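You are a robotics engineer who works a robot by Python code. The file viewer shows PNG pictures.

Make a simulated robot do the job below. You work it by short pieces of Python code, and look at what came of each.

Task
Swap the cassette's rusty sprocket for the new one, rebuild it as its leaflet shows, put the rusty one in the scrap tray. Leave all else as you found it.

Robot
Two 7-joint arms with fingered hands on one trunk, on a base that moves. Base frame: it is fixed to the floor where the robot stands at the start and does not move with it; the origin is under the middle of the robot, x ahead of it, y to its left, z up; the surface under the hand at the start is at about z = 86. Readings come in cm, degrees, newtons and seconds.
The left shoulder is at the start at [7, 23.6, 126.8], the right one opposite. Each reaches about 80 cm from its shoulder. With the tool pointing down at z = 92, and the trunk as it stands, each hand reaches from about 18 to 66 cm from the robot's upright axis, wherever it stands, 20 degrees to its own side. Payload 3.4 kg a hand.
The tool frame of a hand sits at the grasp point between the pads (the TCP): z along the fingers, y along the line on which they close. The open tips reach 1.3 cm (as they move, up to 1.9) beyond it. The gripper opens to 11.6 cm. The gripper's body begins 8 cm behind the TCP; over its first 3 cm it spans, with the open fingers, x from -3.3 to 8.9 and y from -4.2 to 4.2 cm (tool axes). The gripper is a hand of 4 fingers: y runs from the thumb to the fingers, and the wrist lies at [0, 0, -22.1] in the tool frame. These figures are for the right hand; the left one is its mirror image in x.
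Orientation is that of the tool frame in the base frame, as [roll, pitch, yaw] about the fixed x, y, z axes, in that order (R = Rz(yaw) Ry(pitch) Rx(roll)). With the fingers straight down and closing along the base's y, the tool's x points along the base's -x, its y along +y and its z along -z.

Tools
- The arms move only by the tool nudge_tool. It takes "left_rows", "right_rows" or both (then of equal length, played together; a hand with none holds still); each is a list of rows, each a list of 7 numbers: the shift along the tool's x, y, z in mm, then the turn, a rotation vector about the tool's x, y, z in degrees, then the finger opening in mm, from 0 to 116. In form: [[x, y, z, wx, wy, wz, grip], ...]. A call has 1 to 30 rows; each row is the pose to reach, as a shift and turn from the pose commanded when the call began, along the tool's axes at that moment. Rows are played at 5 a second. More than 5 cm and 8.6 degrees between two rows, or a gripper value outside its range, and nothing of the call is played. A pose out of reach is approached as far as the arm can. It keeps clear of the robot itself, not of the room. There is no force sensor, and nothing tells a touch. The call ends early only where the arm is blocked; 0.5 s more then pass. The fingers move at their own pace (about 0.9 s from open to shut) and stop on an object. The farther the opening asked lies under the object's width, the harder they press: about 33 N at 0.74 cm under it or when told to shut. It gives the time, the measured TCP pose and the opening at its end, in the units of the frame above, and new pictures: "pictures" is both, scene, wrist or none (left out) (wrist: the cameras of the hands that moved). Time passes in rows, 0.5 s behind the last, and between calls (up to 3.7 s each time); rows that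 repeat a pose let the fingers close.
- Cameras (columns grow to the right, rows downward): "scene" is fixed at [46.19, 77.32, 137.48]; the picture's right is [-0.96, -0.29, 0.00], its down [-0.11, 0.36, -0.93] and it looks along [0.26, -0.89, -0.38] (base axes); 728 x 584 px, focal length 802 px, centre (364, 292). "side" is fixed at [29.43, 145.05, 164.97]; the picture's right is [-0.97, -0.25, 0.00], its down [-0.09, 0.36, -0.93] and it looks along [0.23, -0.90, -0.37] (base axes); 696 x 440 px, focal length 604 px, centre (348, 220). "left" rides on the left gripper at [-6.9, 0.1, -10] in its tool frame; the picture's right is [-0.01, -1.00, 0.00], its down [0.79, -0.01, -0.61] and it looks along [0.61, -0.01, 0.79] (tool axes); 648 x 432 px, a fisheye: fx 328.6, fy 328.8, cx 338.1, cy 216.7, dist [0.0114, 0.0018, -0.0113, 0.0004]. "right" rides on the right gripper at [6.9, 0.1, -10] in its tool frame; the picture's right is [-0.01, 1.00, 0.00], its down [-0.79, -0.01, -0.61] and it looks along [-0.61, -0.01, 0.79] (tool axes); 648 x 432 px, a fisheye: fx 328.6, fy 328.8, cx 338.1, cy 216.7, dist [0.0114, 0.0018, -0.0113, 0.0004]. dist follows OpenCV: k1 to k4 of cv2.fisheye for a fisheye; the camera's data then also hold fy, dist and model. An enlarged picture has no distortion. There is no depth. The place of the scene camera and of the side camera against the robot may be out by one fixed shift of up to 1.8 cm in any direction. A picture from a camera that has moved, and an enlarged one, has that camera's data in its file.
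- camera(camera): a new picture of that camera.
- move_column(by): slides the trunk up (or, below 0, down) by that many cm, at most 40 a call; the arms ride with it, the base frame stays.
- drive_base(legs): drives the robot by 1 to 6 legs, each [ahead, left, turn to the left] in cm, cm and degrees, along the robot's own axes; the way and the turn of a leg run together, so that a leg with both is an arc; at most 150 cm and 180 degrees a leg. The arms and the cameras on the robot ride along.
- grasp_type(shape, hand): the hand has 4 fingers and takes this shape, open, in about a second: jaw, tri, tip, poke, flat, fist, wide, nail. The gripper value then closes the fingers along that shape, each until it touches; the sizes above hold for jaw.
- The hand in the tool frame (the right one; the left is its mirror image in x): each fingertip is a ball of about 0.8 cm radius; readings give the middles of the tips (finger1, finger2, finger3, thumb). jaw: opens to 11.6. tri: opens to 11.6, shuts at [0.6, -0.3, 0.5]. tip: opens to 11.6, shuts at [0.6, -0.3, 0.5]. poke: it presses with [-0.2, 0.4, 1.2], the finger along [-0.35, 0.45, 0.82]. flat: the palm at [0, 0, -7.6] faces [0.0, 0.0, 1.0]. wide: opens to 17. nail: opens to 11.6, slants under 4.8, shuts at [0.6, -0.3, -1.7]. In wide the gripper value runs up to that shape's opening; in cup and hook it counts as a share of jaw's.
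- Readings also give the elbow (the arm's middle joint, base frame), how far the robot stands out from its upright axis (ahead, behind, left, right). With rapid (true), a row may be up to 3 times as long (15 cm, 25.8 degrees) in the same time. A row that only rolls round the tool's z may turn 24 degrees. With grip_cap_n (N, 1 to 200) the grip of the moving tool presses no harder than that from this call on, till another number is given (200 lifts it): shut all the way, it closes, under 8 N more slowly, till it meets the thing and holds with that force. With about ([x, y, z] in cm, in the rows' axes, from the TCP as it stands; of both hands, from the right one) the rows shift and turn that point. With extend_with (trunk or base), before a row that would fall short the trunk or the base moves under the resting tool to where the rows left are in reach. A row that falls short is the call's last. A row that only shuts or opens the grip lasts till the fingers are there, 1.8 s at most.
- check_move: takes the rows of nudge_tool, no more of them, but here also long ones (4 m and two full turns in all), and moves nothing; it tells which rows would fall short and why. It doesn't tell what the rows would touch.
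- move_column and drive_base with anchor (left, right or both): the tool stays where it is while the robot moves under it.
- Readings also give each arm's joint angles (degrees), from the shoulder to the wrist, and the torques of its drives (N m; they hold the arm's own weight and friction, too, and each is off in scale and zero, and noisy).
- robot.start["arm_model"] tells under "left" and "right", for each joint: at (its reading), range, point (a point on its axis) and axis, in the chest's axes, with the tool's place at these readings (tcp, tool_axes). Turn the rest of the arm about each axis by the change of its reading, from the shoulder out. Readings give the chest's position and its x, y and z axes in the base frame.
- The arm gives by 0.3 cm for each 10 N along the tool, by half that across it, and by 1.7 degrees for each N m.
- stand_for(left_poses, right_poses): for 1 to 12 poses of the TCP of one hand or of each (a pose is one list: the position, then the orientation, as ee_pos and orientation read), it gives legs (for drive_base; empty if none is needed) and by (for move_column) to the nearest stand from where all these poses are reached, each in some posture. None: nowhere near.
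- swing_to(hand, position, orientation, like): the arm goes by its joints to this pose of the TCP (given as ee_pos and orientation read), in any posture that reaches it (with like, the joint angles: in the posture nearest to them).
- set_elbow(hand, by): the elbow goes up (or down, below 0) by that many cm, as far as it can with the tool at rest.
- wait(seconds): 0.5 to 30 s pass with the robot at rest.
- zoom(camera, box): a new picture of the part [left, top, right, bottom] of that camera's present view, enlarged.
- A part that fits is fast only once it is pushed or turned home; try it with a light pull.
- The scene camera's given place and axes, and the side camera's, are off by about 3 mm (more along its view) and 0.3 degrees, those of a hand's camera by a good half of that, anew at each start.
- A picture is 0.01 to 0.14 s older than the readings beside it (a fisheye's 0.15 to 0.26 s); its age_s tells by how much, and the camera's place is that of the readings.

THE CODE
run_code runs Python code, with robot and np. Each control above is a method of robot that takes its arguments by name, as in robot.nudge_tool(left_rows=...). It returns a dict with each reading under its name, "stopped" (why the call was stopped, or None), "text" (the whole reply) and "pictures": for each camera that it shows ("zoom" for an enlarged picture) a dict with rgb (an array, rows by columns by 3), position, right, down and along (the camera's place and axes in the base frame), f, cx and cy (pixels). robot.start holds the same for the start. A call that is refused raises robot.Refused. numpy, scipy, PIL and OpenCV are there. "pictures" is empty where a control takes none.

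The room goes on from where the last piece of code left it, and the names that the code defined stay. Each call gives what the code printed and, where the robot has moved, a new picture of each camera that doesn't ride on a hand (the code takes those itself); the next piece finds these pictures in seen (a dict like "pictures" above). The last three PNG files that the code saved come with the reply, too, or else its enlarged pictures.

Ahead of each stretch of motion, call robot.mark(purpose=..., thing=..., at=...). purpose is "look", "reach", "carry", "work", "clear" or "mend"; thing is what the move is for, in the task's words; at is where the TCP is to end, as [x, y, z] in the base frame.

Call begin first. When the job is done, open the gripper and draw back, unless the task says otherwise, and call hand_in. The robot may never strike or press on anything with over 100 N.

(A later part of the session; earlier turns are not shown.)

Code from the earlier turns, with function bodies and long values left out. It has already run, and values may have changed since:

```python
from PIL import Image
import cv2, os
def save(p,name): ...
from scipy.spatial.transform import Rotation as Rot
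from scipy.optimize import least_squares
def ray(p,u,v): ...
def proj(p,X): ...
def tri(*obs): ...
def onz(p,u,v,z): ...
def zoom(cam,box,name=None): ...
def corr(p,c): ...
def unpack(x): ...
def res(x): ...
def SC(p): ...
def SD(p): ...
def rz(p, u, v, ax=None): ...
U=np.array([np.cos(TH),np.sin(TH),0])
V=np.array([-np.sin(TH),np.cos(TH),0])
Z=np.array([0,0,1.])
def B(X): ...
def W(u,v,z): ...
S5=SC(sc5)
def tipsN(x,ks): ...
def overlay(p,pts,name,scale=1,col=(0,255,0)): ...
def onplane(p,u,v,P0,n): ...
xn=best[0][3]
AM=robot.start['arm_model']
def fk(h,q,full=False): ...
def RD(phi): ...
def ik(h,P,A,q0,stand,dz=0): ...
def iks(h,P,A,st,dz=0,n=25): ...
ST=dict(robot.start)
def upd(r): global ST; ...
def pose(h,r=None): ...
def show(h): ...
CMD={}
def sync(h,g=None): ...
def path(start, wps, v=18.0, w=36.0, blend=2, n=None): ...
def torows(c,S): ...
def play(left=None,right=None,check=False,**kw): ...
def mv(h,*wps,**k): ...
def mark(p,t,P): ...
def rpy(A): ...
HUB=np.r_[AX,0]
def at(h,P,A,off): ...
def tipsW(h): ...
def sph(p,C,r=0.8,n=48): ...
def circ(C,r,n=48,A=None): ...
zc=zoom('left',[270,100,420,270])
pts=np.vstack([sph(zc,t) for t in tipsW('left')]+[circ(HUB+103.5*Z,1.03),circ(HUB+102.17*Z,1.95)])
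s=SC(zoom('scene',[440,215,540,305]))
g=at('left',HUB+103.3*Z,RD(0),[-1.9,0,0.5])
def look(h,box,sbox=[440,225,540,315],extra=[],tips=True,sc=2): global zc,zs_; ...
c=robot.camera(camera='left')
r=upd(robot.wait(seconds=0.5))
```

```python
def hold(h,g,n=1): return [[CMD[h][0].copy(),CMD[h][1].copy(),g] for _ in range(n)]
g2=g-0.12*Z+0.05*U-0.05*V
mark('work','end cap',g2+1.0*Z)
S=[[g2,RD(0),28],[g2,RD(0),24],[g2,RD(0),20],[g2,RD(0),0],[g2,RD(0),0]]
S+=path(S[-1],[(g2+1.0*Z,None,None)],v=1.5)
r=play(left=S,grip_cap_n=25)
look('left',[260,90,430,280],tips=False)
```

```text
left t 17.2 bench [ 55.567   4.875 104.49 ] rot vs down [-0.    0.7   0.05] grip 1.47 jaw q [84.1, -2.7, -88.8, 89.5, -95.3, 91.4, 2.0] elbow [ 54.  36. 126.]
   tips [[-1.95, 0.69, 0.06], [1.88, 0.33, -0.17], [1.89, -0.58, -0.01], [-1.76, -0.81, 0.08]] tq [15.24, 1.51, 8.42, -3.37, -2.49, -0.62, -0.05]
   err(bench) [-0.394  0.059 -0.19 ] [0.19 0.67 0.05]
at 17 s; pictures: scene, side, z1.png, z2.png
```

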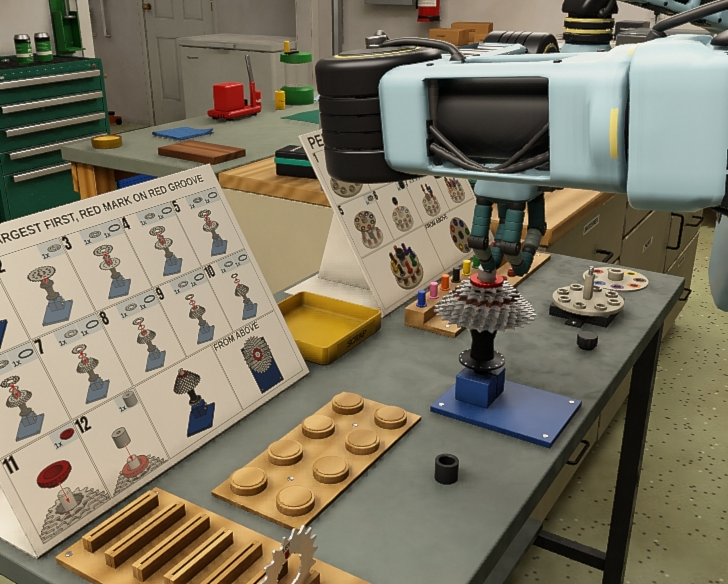

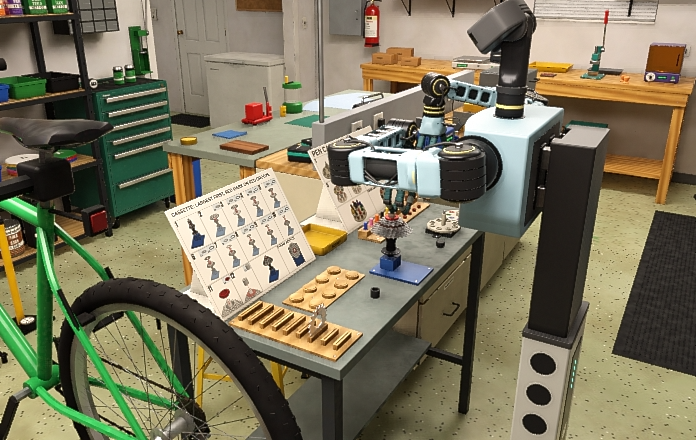

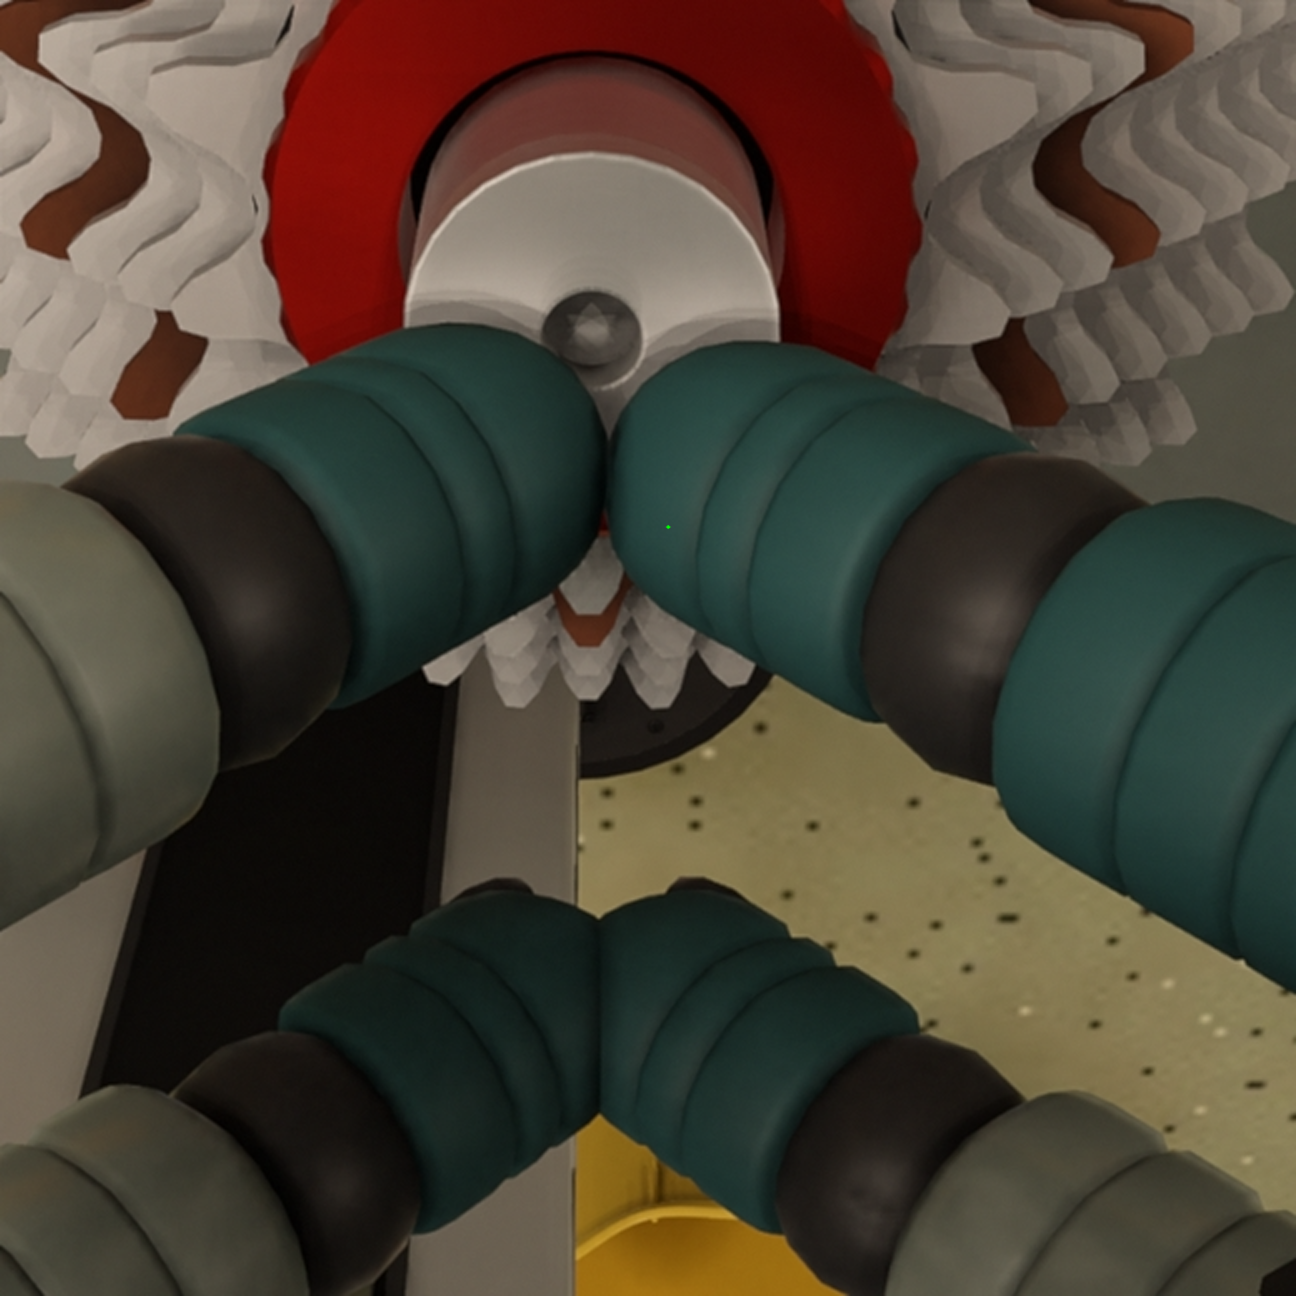

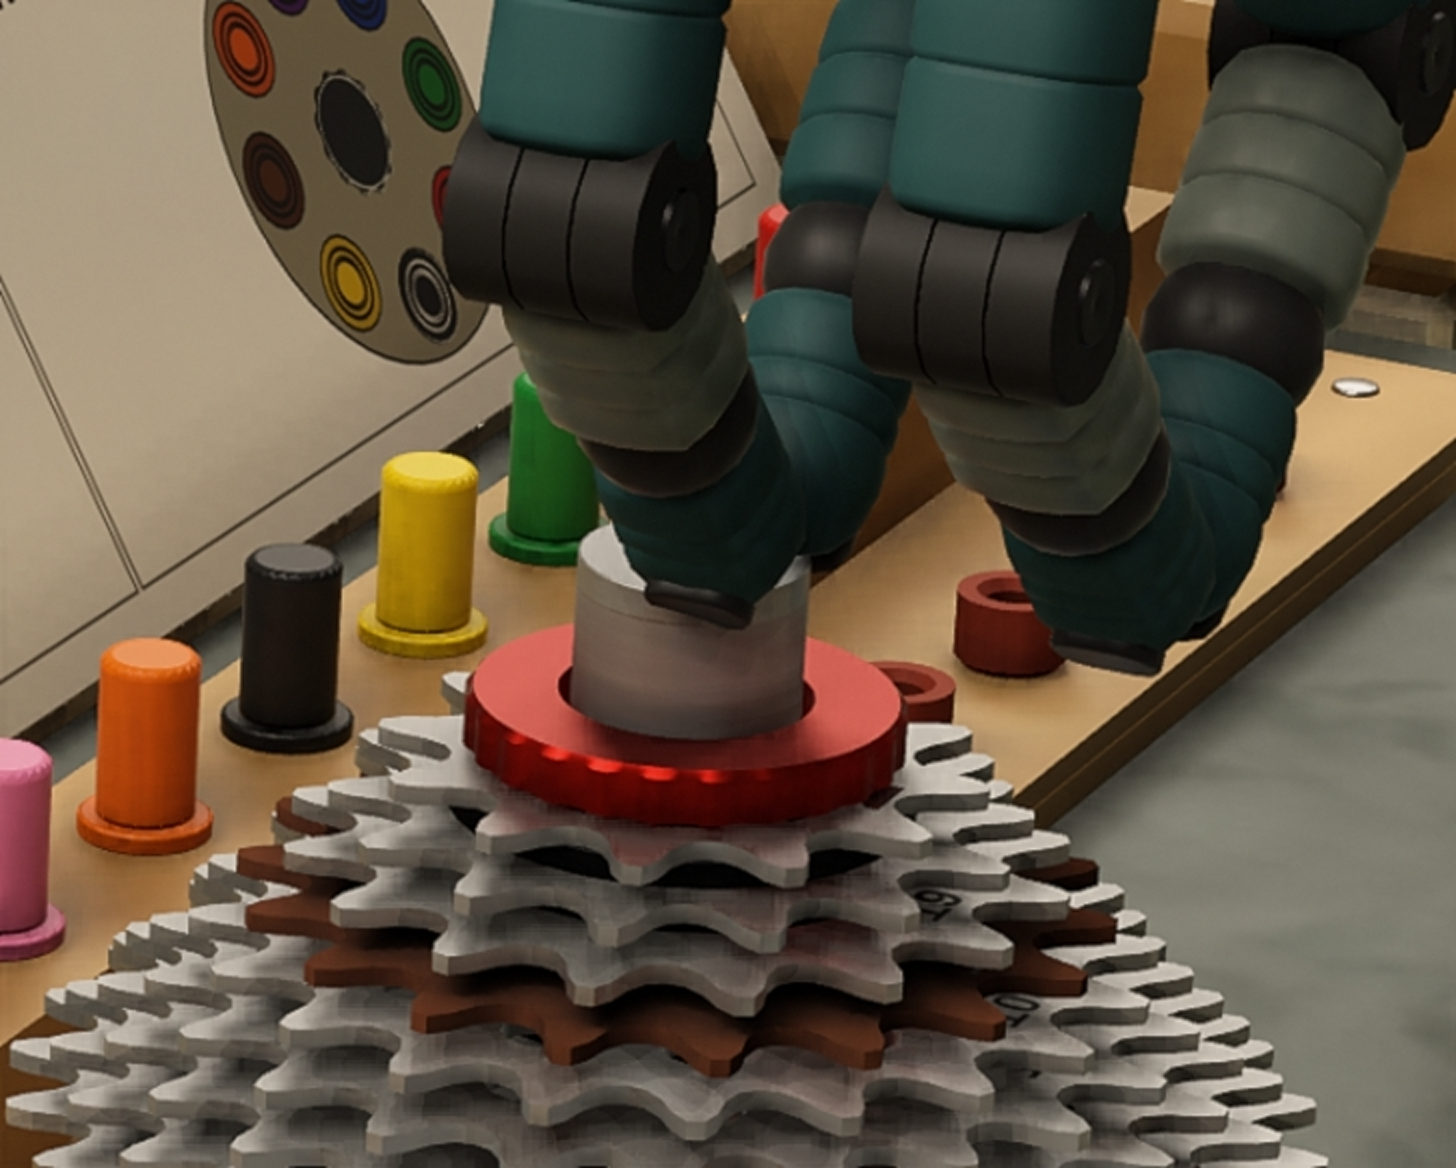

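```python
def jac(h,q):
    m=AM[h];R=np.eye(3);t=np.zeros(3);ax=[];pt=[]
    for i in range(7):
        a=np.array(m['axis'][i]);a=a/np.linalg.norm(a);p=np.array(m['point'][i])
        pt.append(R@p+t);ax.append(R@a)
        Ri=Rot.from_rotvec(a*np.radians(q[i]-m['at'][i])).as_matrix();t=R@(p-Ri@p)+t;R=R@Ri
    Pt=R@np.array(m['tcp'])+t
    return np.array([np.r_[np.cross(a,(Pt-p)/100),a] for a,p in zip(ax,pt)])
def wrench(h,tq0,r=None):
    # force and moment that the hand puts on the world, bench axes
    r=ST if r is None else r
    J=jac(h,r[h+'_joint angles']);d=np.array(r[h+'_joint torques'])-tq0;w=1/np.array([.35,.35,.3,.3,.1,.1,.05])
    x=np.linalg.lstsq(np.r_[J*w[:,None],np.c_[np.zeros((3,3)),np.eye(3)/.2]],np.r_[d*w,0,0,0],rcond=None)[0];return x.round(2)
print(wrench('left',np.array([10.6,0.35,5.9,-0.8,-0.15,-0.17,-0.02])))
a=zoom('right',[440,60,640,260],'z1.png')
```

```text
[ 9.32 -3.82  6.17  0.27 -0.24 -0.04]
at 17 s; pictures: z1.png
```

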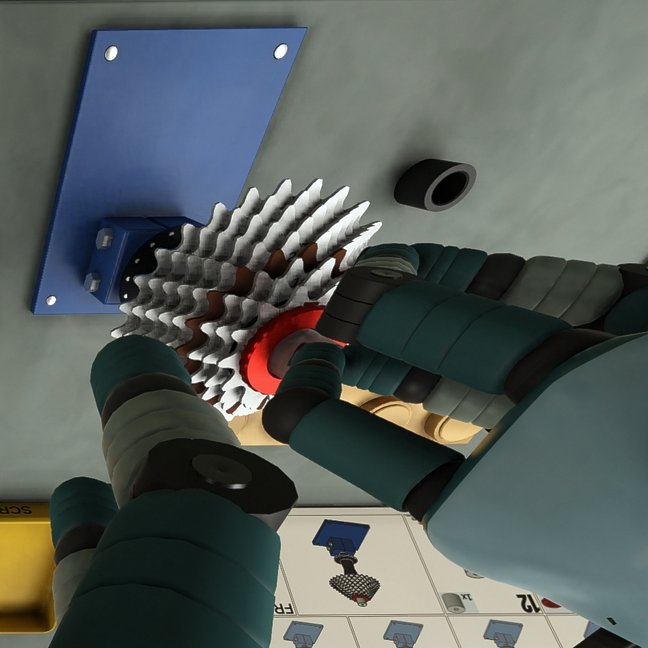

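```python
mark('clear','end cap',W(56,29,110))
S=hold('left',30,1)+hold('left',42,1)
S+=path(S[-1],[(CMD['left'][0]+3.5*Z,None,None),(W(56,29,110),RD(0),None)],v=20)
r=play(left=S,grip_cap_n=200)
mark('reach','lockring',HUB+105*Z)
r=upd(robot.grasp_type(shape='nail',hand='right'));show('right')
r=play(right=mv('right',(HUB+108*Z-2*V,RD(0),70),(HUB+105.0*Z,None,62),blend=3))
look('right',[190,70,490,300],sbox=[430,205,550,325],extra=[circ(HUB+103.5*Z,1.03)])
```

```text
left t 20.7 bench [ 55.946  28.916 110.03 ] rot vs down [-0.1   0.1   0.05] grip 4.22 jaw q [85.9, 48.1, -79.2, 127.4, -87.5, 97.6, -10.9] elbow [ 47.  58. 128.]
   tips [[-1.89, 2.92, 0.48], [1.91, 2.94, 0.41], [1.91, -2.89, 0.41], [-1.88, -2.9, 0.33]] tq [9.83, 0.65, 5.28, -1.74, -0.06, -0.11, 0.01]
   err(bench) [-0.054 -0.084  0.03 ] [-0.07  0.12  0.05]
right t 21.6 bench [ 55.074 -15.026 113.91 ] rot vs down [0.1  0.   0.05] grip 11.61 nail q [65.1, 83.0, -49.1, 129.9, -81.9, 104.1, 137.0] elbow [ 33. -34. 128.]
   tips [[1.91, 6.56, 0.42], [-1.86, 6.65, 0.49], [-1.88, -6.62, 0.51], [1.88, -6.63, 0.5]] tq [6.59, 3.18, 5.69, -0.6, 0.02, 0.1, 0.04]
right t 24.6 bench [ 57.77    4.979 104.91 ] rot vs down [0.1  0.   0.05] grip 6.22 nail q [66.8, 40.7, -69.6, 122.0, -102.7, 103.0, 166.9] elbow [ 48. -23. 121.]
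   tips [[1.87, 3.92, -0.38], [-1.87, 3.88, -0.43], [-1.93, -3.9, -0.35], [1.9, -3.9, -0.42]] tq [10.61, 0.93, 6.41, 1.23, 0.12, 0.13, 0.09]
   err(bench) [-0.042  0.113 -0.09 ] [ 0.1  -0.03  0.05]
at 25 s; pictures: scene, side, z1.png, z2.png
```

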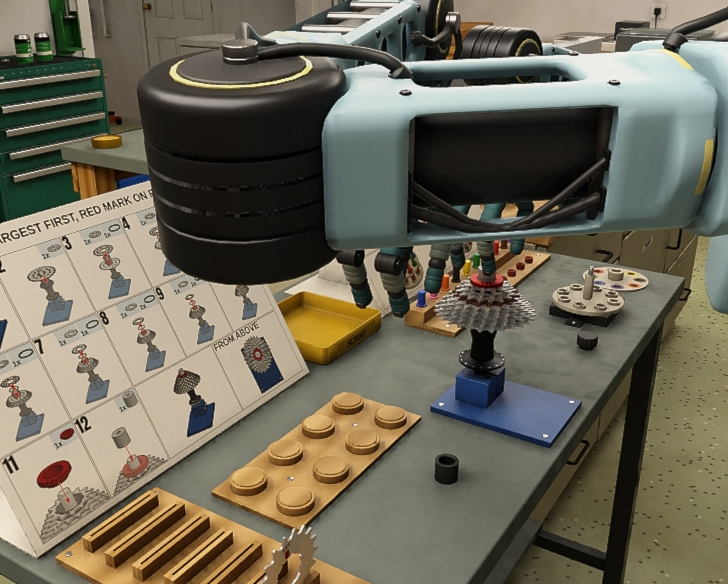

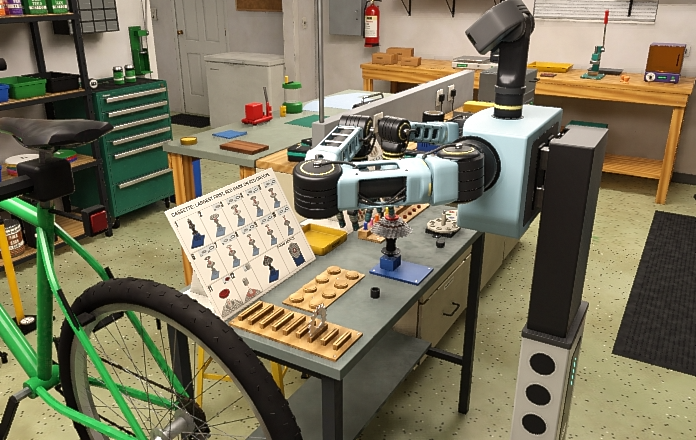

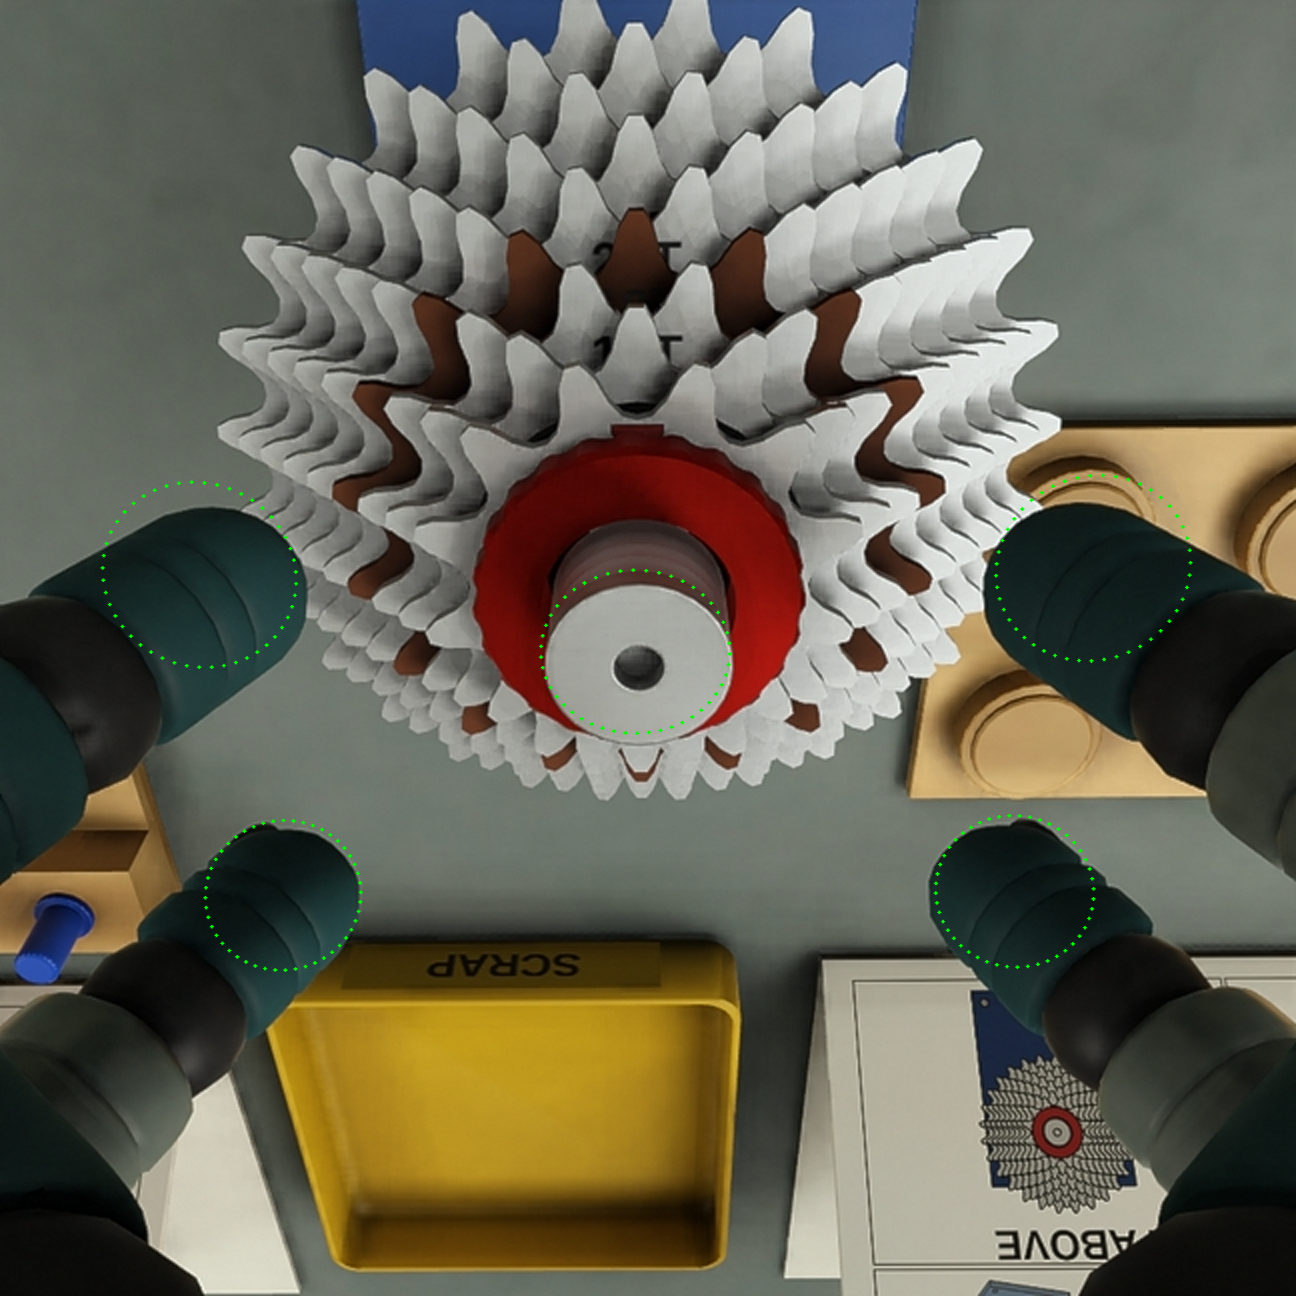

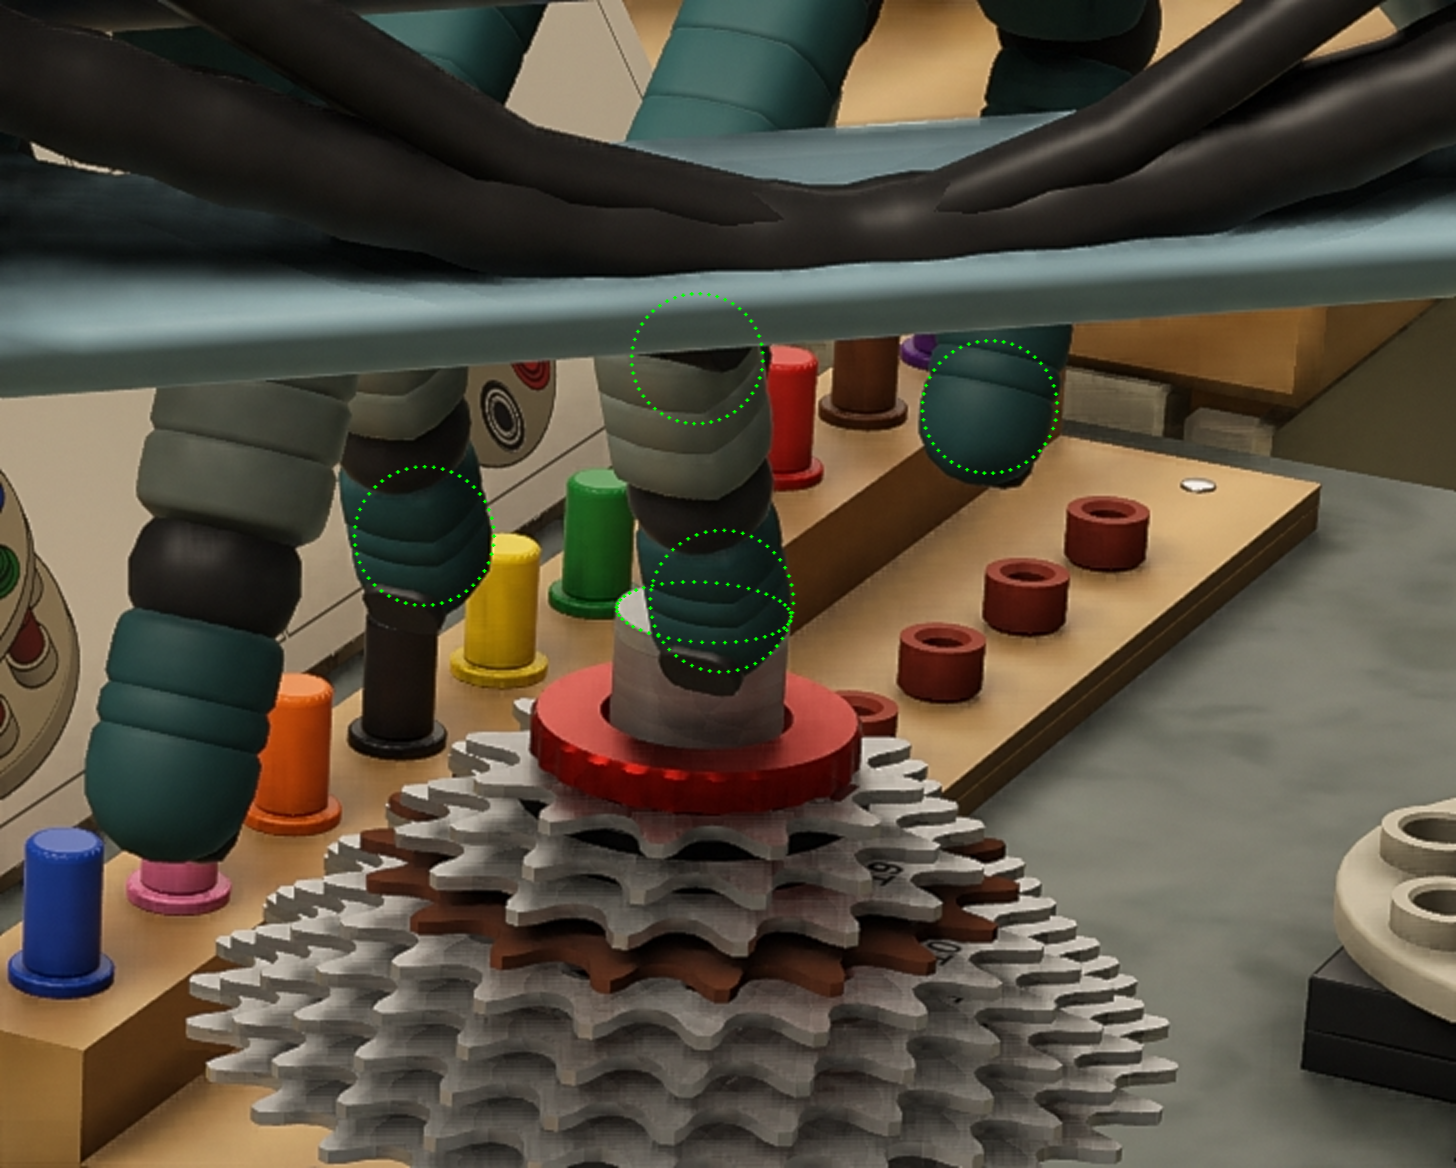

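```python
S=mv('right',(HUB+103.6*Z,None,34),n=8)
r=play(right=S)
look('right',[220,90,460,290],sbox=[440,225,540,315],extra=[circ(HUB+103.5*Z,1.03)])
```

```text
right t 26.6 bench [ 57.683   4.768 103.56 ] rot vs down [0.   0.   0.05] grip 3.27 nail q [65.4, 41.2, -70.7, 122.0, -104.6, 101.5, 166.3] elbow [ 48. -23. 120.]
   tips [[1.89, 2.38, -1.66], [-1.92, 2.36, -1.67], [-1.87, -2.37, -1.65], [1.94, -2.39, -1.69]] tq [9.5, 1.06, 6.13, 1.5, 0.03, -0.03, 0.07]
   err(bench) [-0.128 -0.098 -0.04 ] [ 0.   -0.    0.05]
at 27 s; pictures: scene, side, z1.png, z2.png
```

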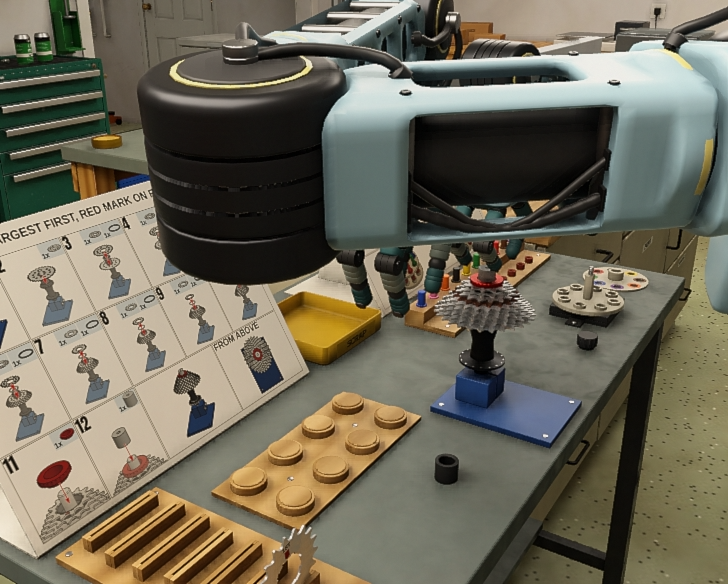

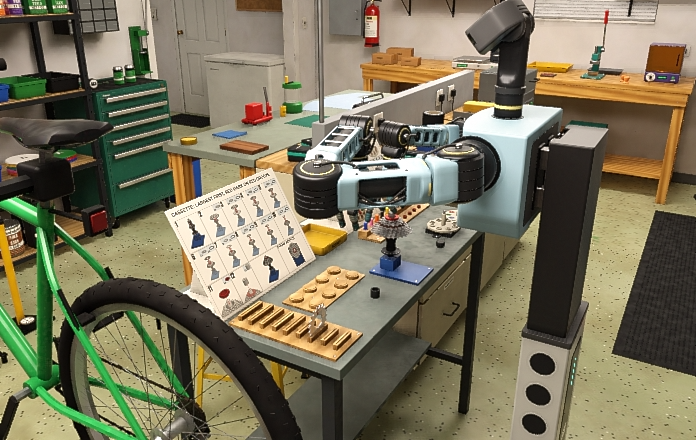

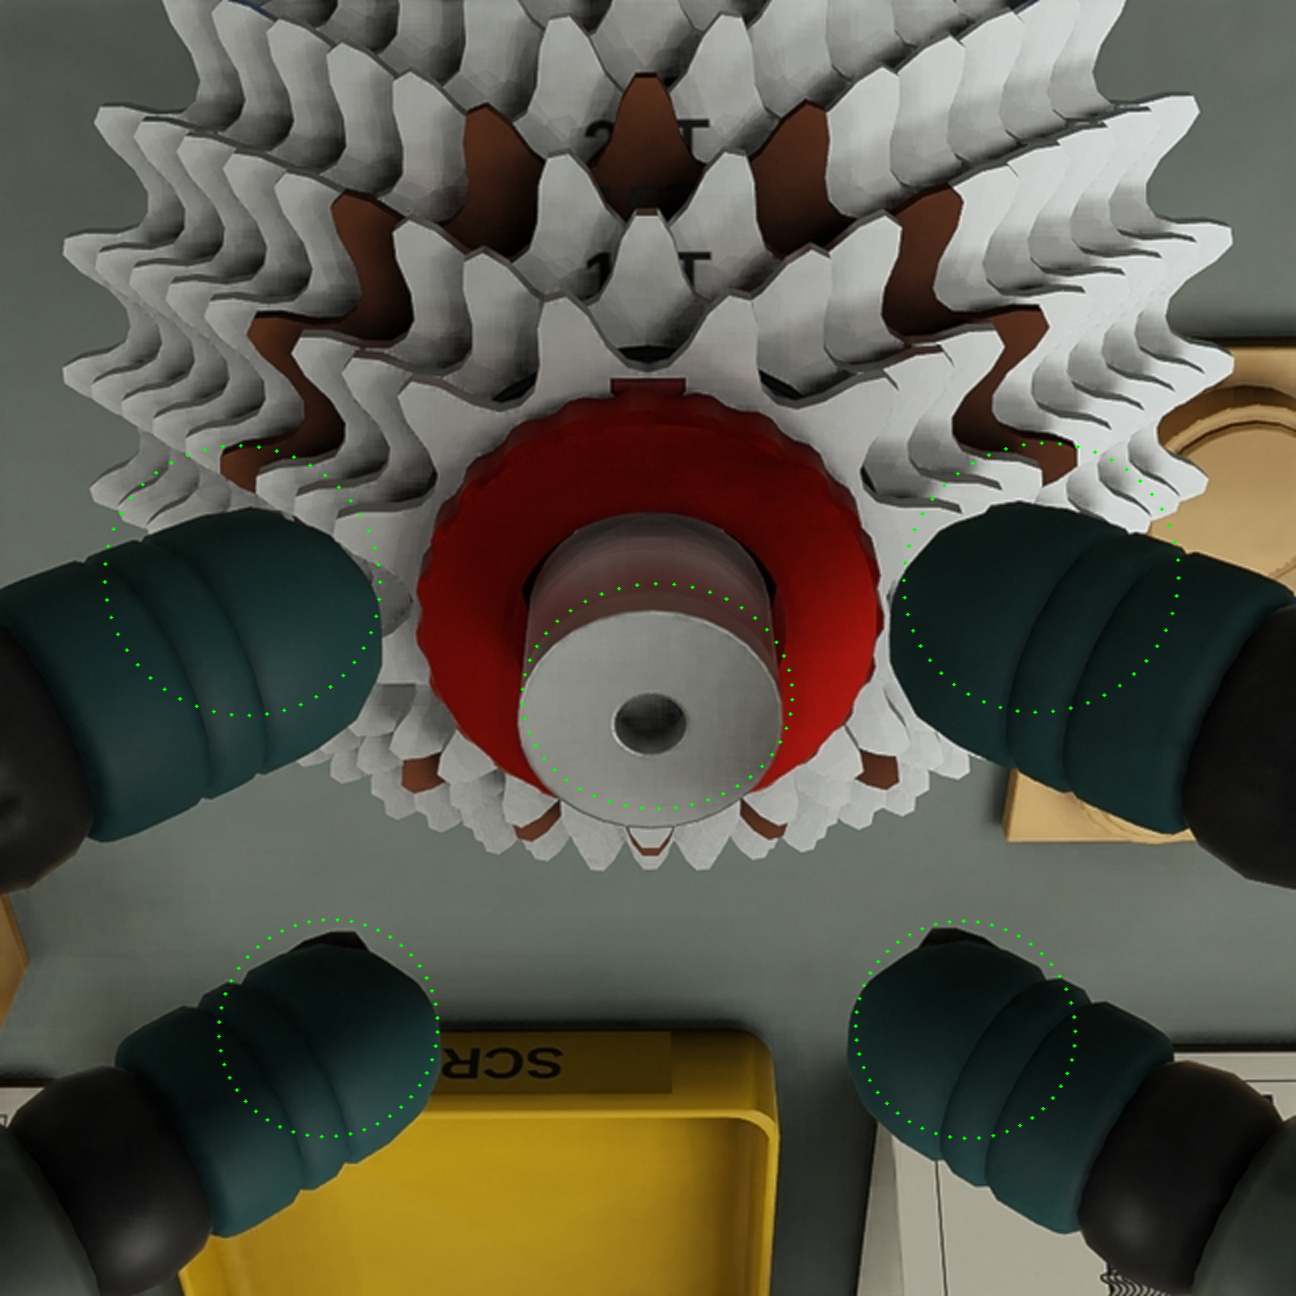

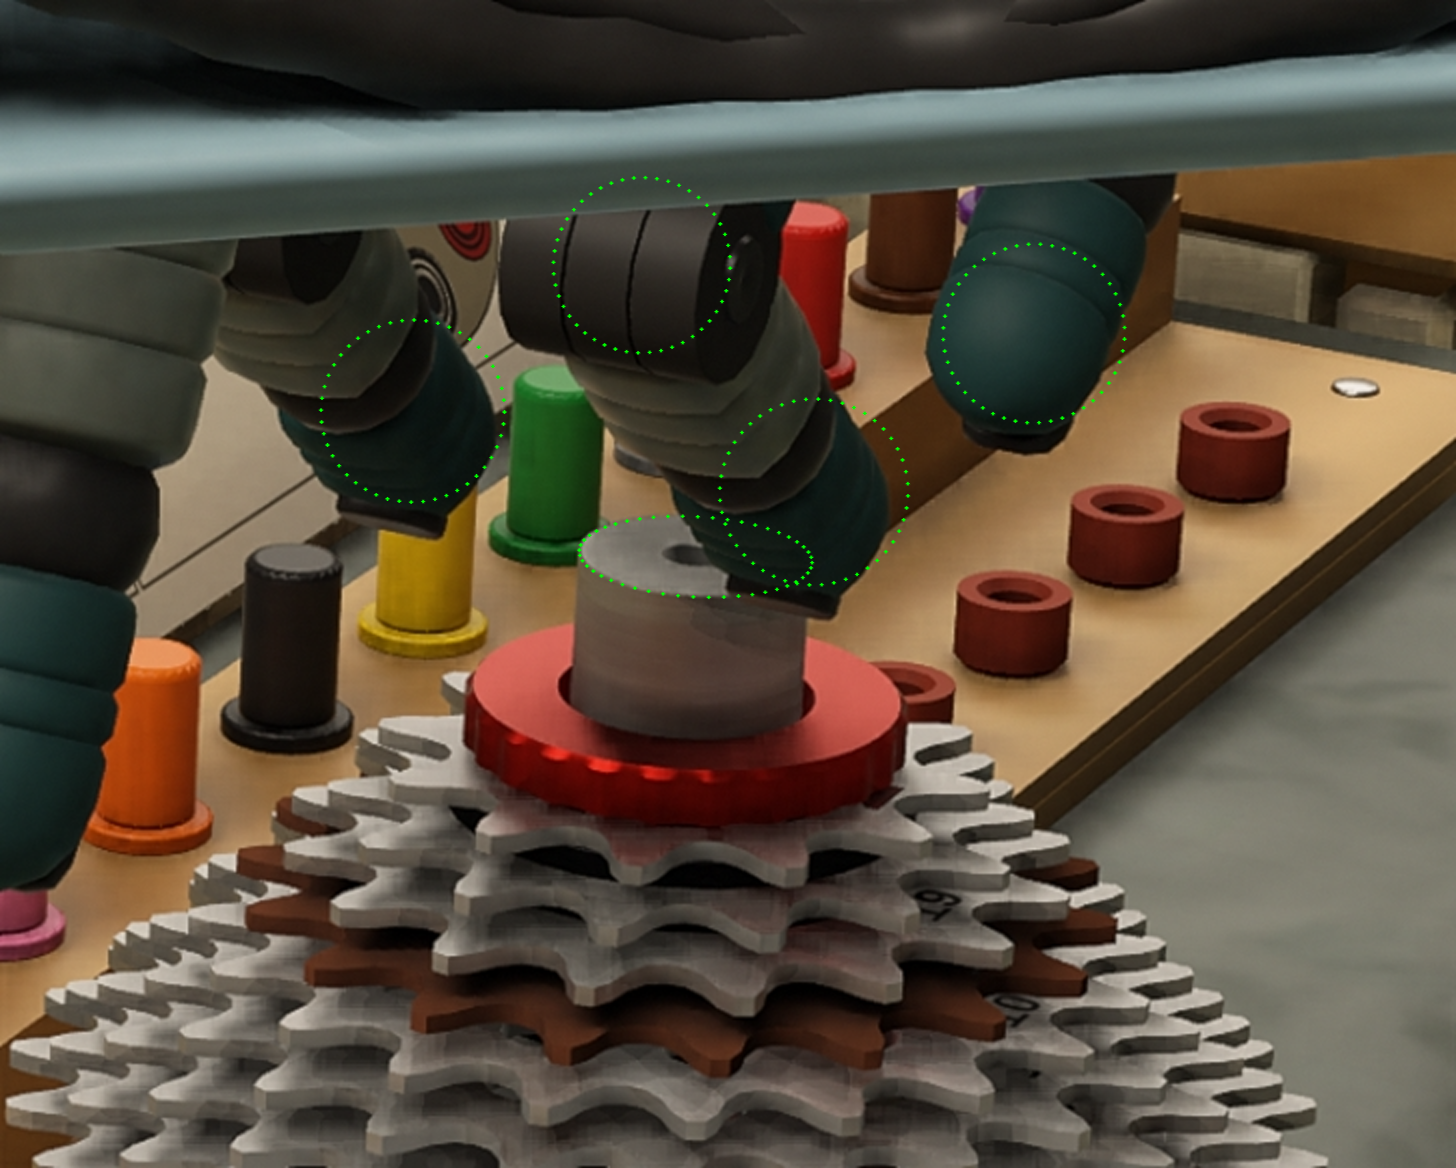

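```python
ZT={N:101.58-0.42*(N-12)/2 for N in range(12,30,2)}
RT={N:2.75+0.2*(N-12)+ (0.0) for N in range(12,30,2)}
def tp(N,ang,z=None,r=None):
    a=np.radians(ang);r=RT[N] if r is None else r
    return HUB+(ZT[N] if z is None else z)*Z+r*(-np.cos(a)*U+np.sin(a)*V)
ob=[(18,0,645,75),(18,-20,484,107),(18,20,812,104),(18,-40,347,195),(18,40,950,189),(18,-60,258,320),(18,60,1040,315),
(16,-11.25,560,156),(16,11.25,733,154),(16,-33.75,404,224),(16,33.75,890,219),(16,-56.25,300,343),(16,56.25,998,338),
(14,0,646,215),(14,-25.71,479,251),(14,25.71,815,249),(14,-51.43,352,364),(14,51.43,945,357),
(12,-15,556,297),(12,15,739,296),(12,-45,407,383),(12,45,890,379),(20,-9,565,19),(20,9,728,16),(20,-27,409,74),(20,27,887,70)]
for a,(u1,v1),(u2,v2) in zip((57.86,70.71,83.57,96.43),((102,108),(65,243),(64,372),(93,490)),((1194,98),(1231,233),(1233,360),(1206,483))):
    ob+=[(28,-a,u1,v1),(28,a,u2,v2)]
X3=np.array([tp(N,a) for N,a,_,_ in ob]+[HUB+103.5*Z]);uv=np.array([o[2:] for o in ob]+[(649,723)])/2
def pnp(p,X3,uv):
    s=least_squares(lambda c:np.r_[(proj(corr(p,c),X3)-uv).ravel(),c[:3]/np.radians(.3),c[3:]/.3],np.zeros(6),loss='soft_l1')
    return s
s=pnp(zc,X3,uv);print(np.degrees(s.x[:3]),B(s.x[3:]));print(s.fun[:-6].reshape(-1,2).T.round(1))
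ZC=corr(zc,s.x)
def rect(p,C,e1,e2,half=4.5,ppc=140):
    n=int(2*half*ppc);g=(np.arange(n)+.5)/ppc-half;a,b=np.meshgrid(g,g)
    q=proj(p,C+a.reshape(-1,1)*e1+b.reshape(-1,1)*e2).astype(np.float32)-0.5
    return cv2.remap(p['rgb'],q[:,0].reshape(n,n),q[:,1].reshape(n,n),cv2.INTER_CUBIC)
Image.fromarray(rect(ZC,HUB+ZT[12]*Z,V,U,3.2,200)).save('z1.png')
cn=W(*xn[:3]);a0=xn[5];e_up=np.cos(a0)*Z-np.sin(a0)*V;e_rt=-np.cos(a0)*V-np.sin(a0)*Z
Image.fromarray(rect(S5,cn-0.09*U,e_rt,-e_up,4.2,150)).save('z2.png')
```

```text
[-0.318 -0.367 -0.012] [-0.363  0.092  0.146]
[[ 0.5 -3.3  1.7 -3.7  2.5 -2.5  1.8 -0.7  0.8 -0.5  0.7 -0.6 -0.2  0.5 -2.2  2.5 -1.2  1.  -0.  -0.  -0.2 -0.1 -2.3  1.5 -2.7  1.  -0.1 -0.2  1.9 -1.3  2.3
  -1.4  1.9 -1.4  0.5]
 [ 0.4  1.1  1.   1.5  1.7  1.2  0.3 -1.1 -0.9 -0.4 -0.1 -0.9 -1.4 -0.9  1.8  1.2 -1.3 -0.3 -0.6 -0.9  0.5  0.4 -1.1 -0.4  0.3 -0.1  2.5  2.2  0.2 -0.1 -0.5
   0.7 -0.2 -1.  -3. ]]
at 27 s; pictures: z1.png, z2.png
```

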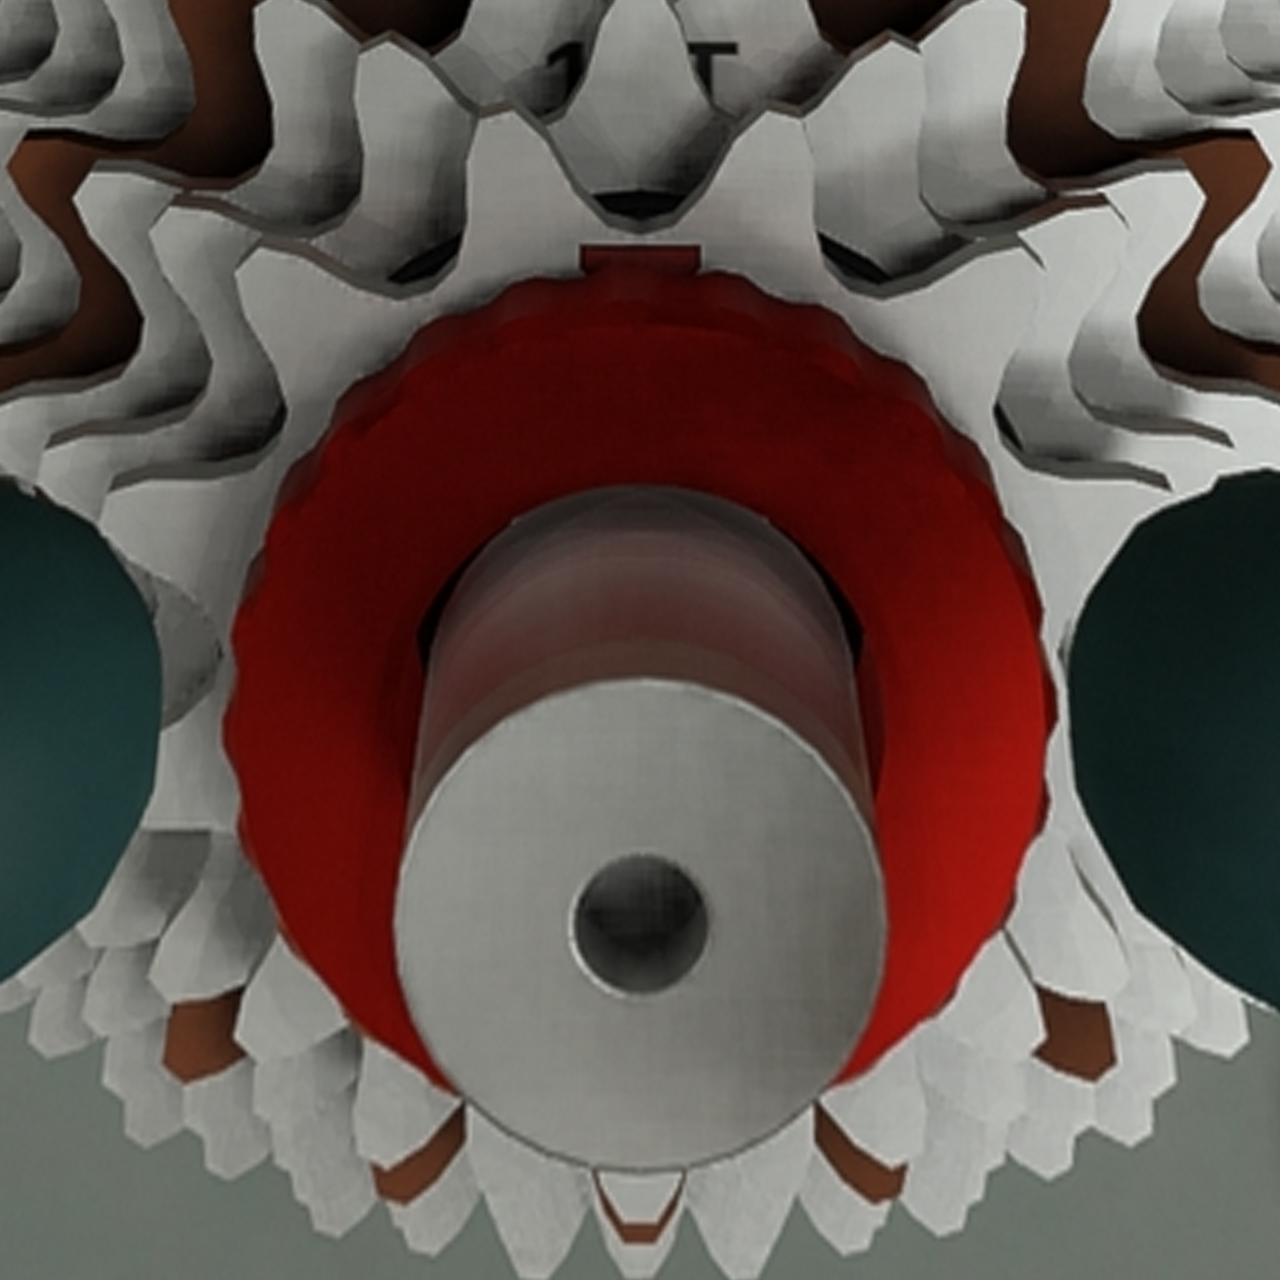

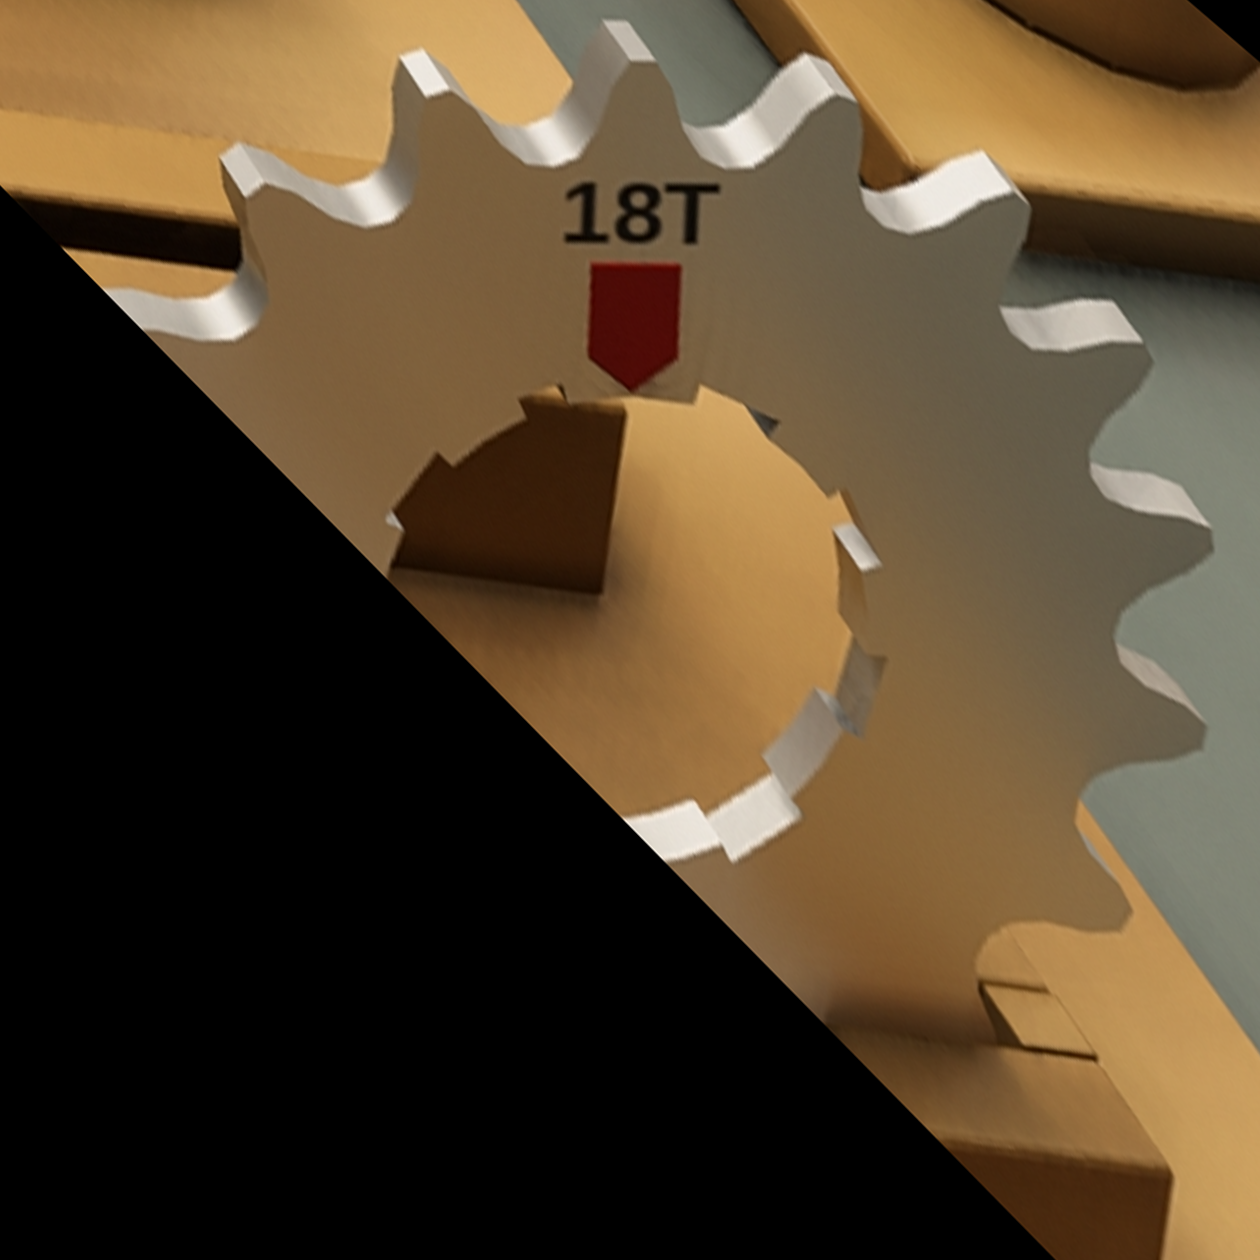

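```python
hb=B(HUB);print(hb)
for nm,uv,v in [('thumb nail',(1020,451),hb[1]-2.39+.25),('f2 nail',(393,530),hb[1]+2.37-.25),('f1 nail',(783,609),hb[1]+2.37-.25)]:
    print(nm,B(onplane(zs_,uv[0]/2,uv[1]/2,W(0,v,0),V)))
# nail edges of the far pair in the hand camera
for uv in[(345,932),(950,928)]:
    print(B(onplane(ZC,uv[0]/2,uv[1]/2,W(hb[0]+1.9-.42,0,0),U)))
print(tri((ZC,950/2,928/2),(zs_,440/2,536/2)))
print(B(tri((ZC,950/2,928/2),(zs_,440/2,536/2))[0]))
# ball silhouettes: extreme rows and inner columns
for nm,uv in [('near L inner',(382,640)),('near R inner',(890,625)),('far L inner',(440,1045)),('far R inner',(848,1035))]:
    print(nm,B(onz(ZC,uv[0]/2,uv[1]/2,105.15))-hb)
print(B(ZC['position'])-B(CMD['right'][0]))
```

```text
[57.812  4.866  0.   ]
thumb nail [ 55.655   2.726 104.251]
f2 nail [ 59.795   6.986 104.027]
f1 nail [ 56.067   6.986 104.031]
[ 59.292   2.415 104.354]
[ 59.292   7.25  104.345]
(array([ 59.057,  -8.898, 104.229]), [0.087, 0.087])
[ 59.281   7.26  104.229]
near L inner [ -1.763  -1.706 105.15 ]
near R inner [ -1.848   1.52  105.15 ]
far L inner [  1.945  -1.65  105.15 ]
far R inner [  1.856   1.516 105.15 ]
[-7.239 -0.005 10.276]
at 27 s; pictures: none, as the robot has not moved
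```

```python
CR=HUB+0.07*V-0.02*U
mark('reach','lockring',CR+100.95*Z)
S=mv('right',(CR+101.1*Z,None,32),v=4)
S+=[[CR+101.08*Z,RD(0),28],[CR+101.05*Z,RD(0),24],[CR+101.0*Z,RD(0),18],[CR+100.95*Z,RD(0),0],[CR+100.9*Z,RD(0),0],[CR+100.9*Z,RD(0),0]]
tq0=np.array(ST['right_joint torques'])
r=play(right=S,grip_cap_n=15);print(wrench('right',tq0))
look('right',[230,110,450,320],sbox=[440,235,540,315],tips=False)
```

```text
right t 30.3 bench [ 57.76    4.904 101.04 ] rot vs down [0.   0.   0.05] grip 1.76 nail q [63.0, 41.2, -72.9, 121.0, -108.1, 98.8, 165.5] elbow [ 47. -24. 119.]
   tips [[1.96, 1.58, -1.95], [-1.91, 1.62, -1.76], [-1.92, -1.59, -1.8], [1.97, -1.59, -1.95]] tq [8.81, 0.4, 4.73, 1.29, 0.33, -0.07, 0.03]
   err(bench) [-0.032 -0.033  0.14 ] [ 0.   -0.    0.05]
[-0.75  1.17 -2.9  -0.13  0.08  0.04]
at 30 s; pictures: scene, side, z1.png, z2.png
```

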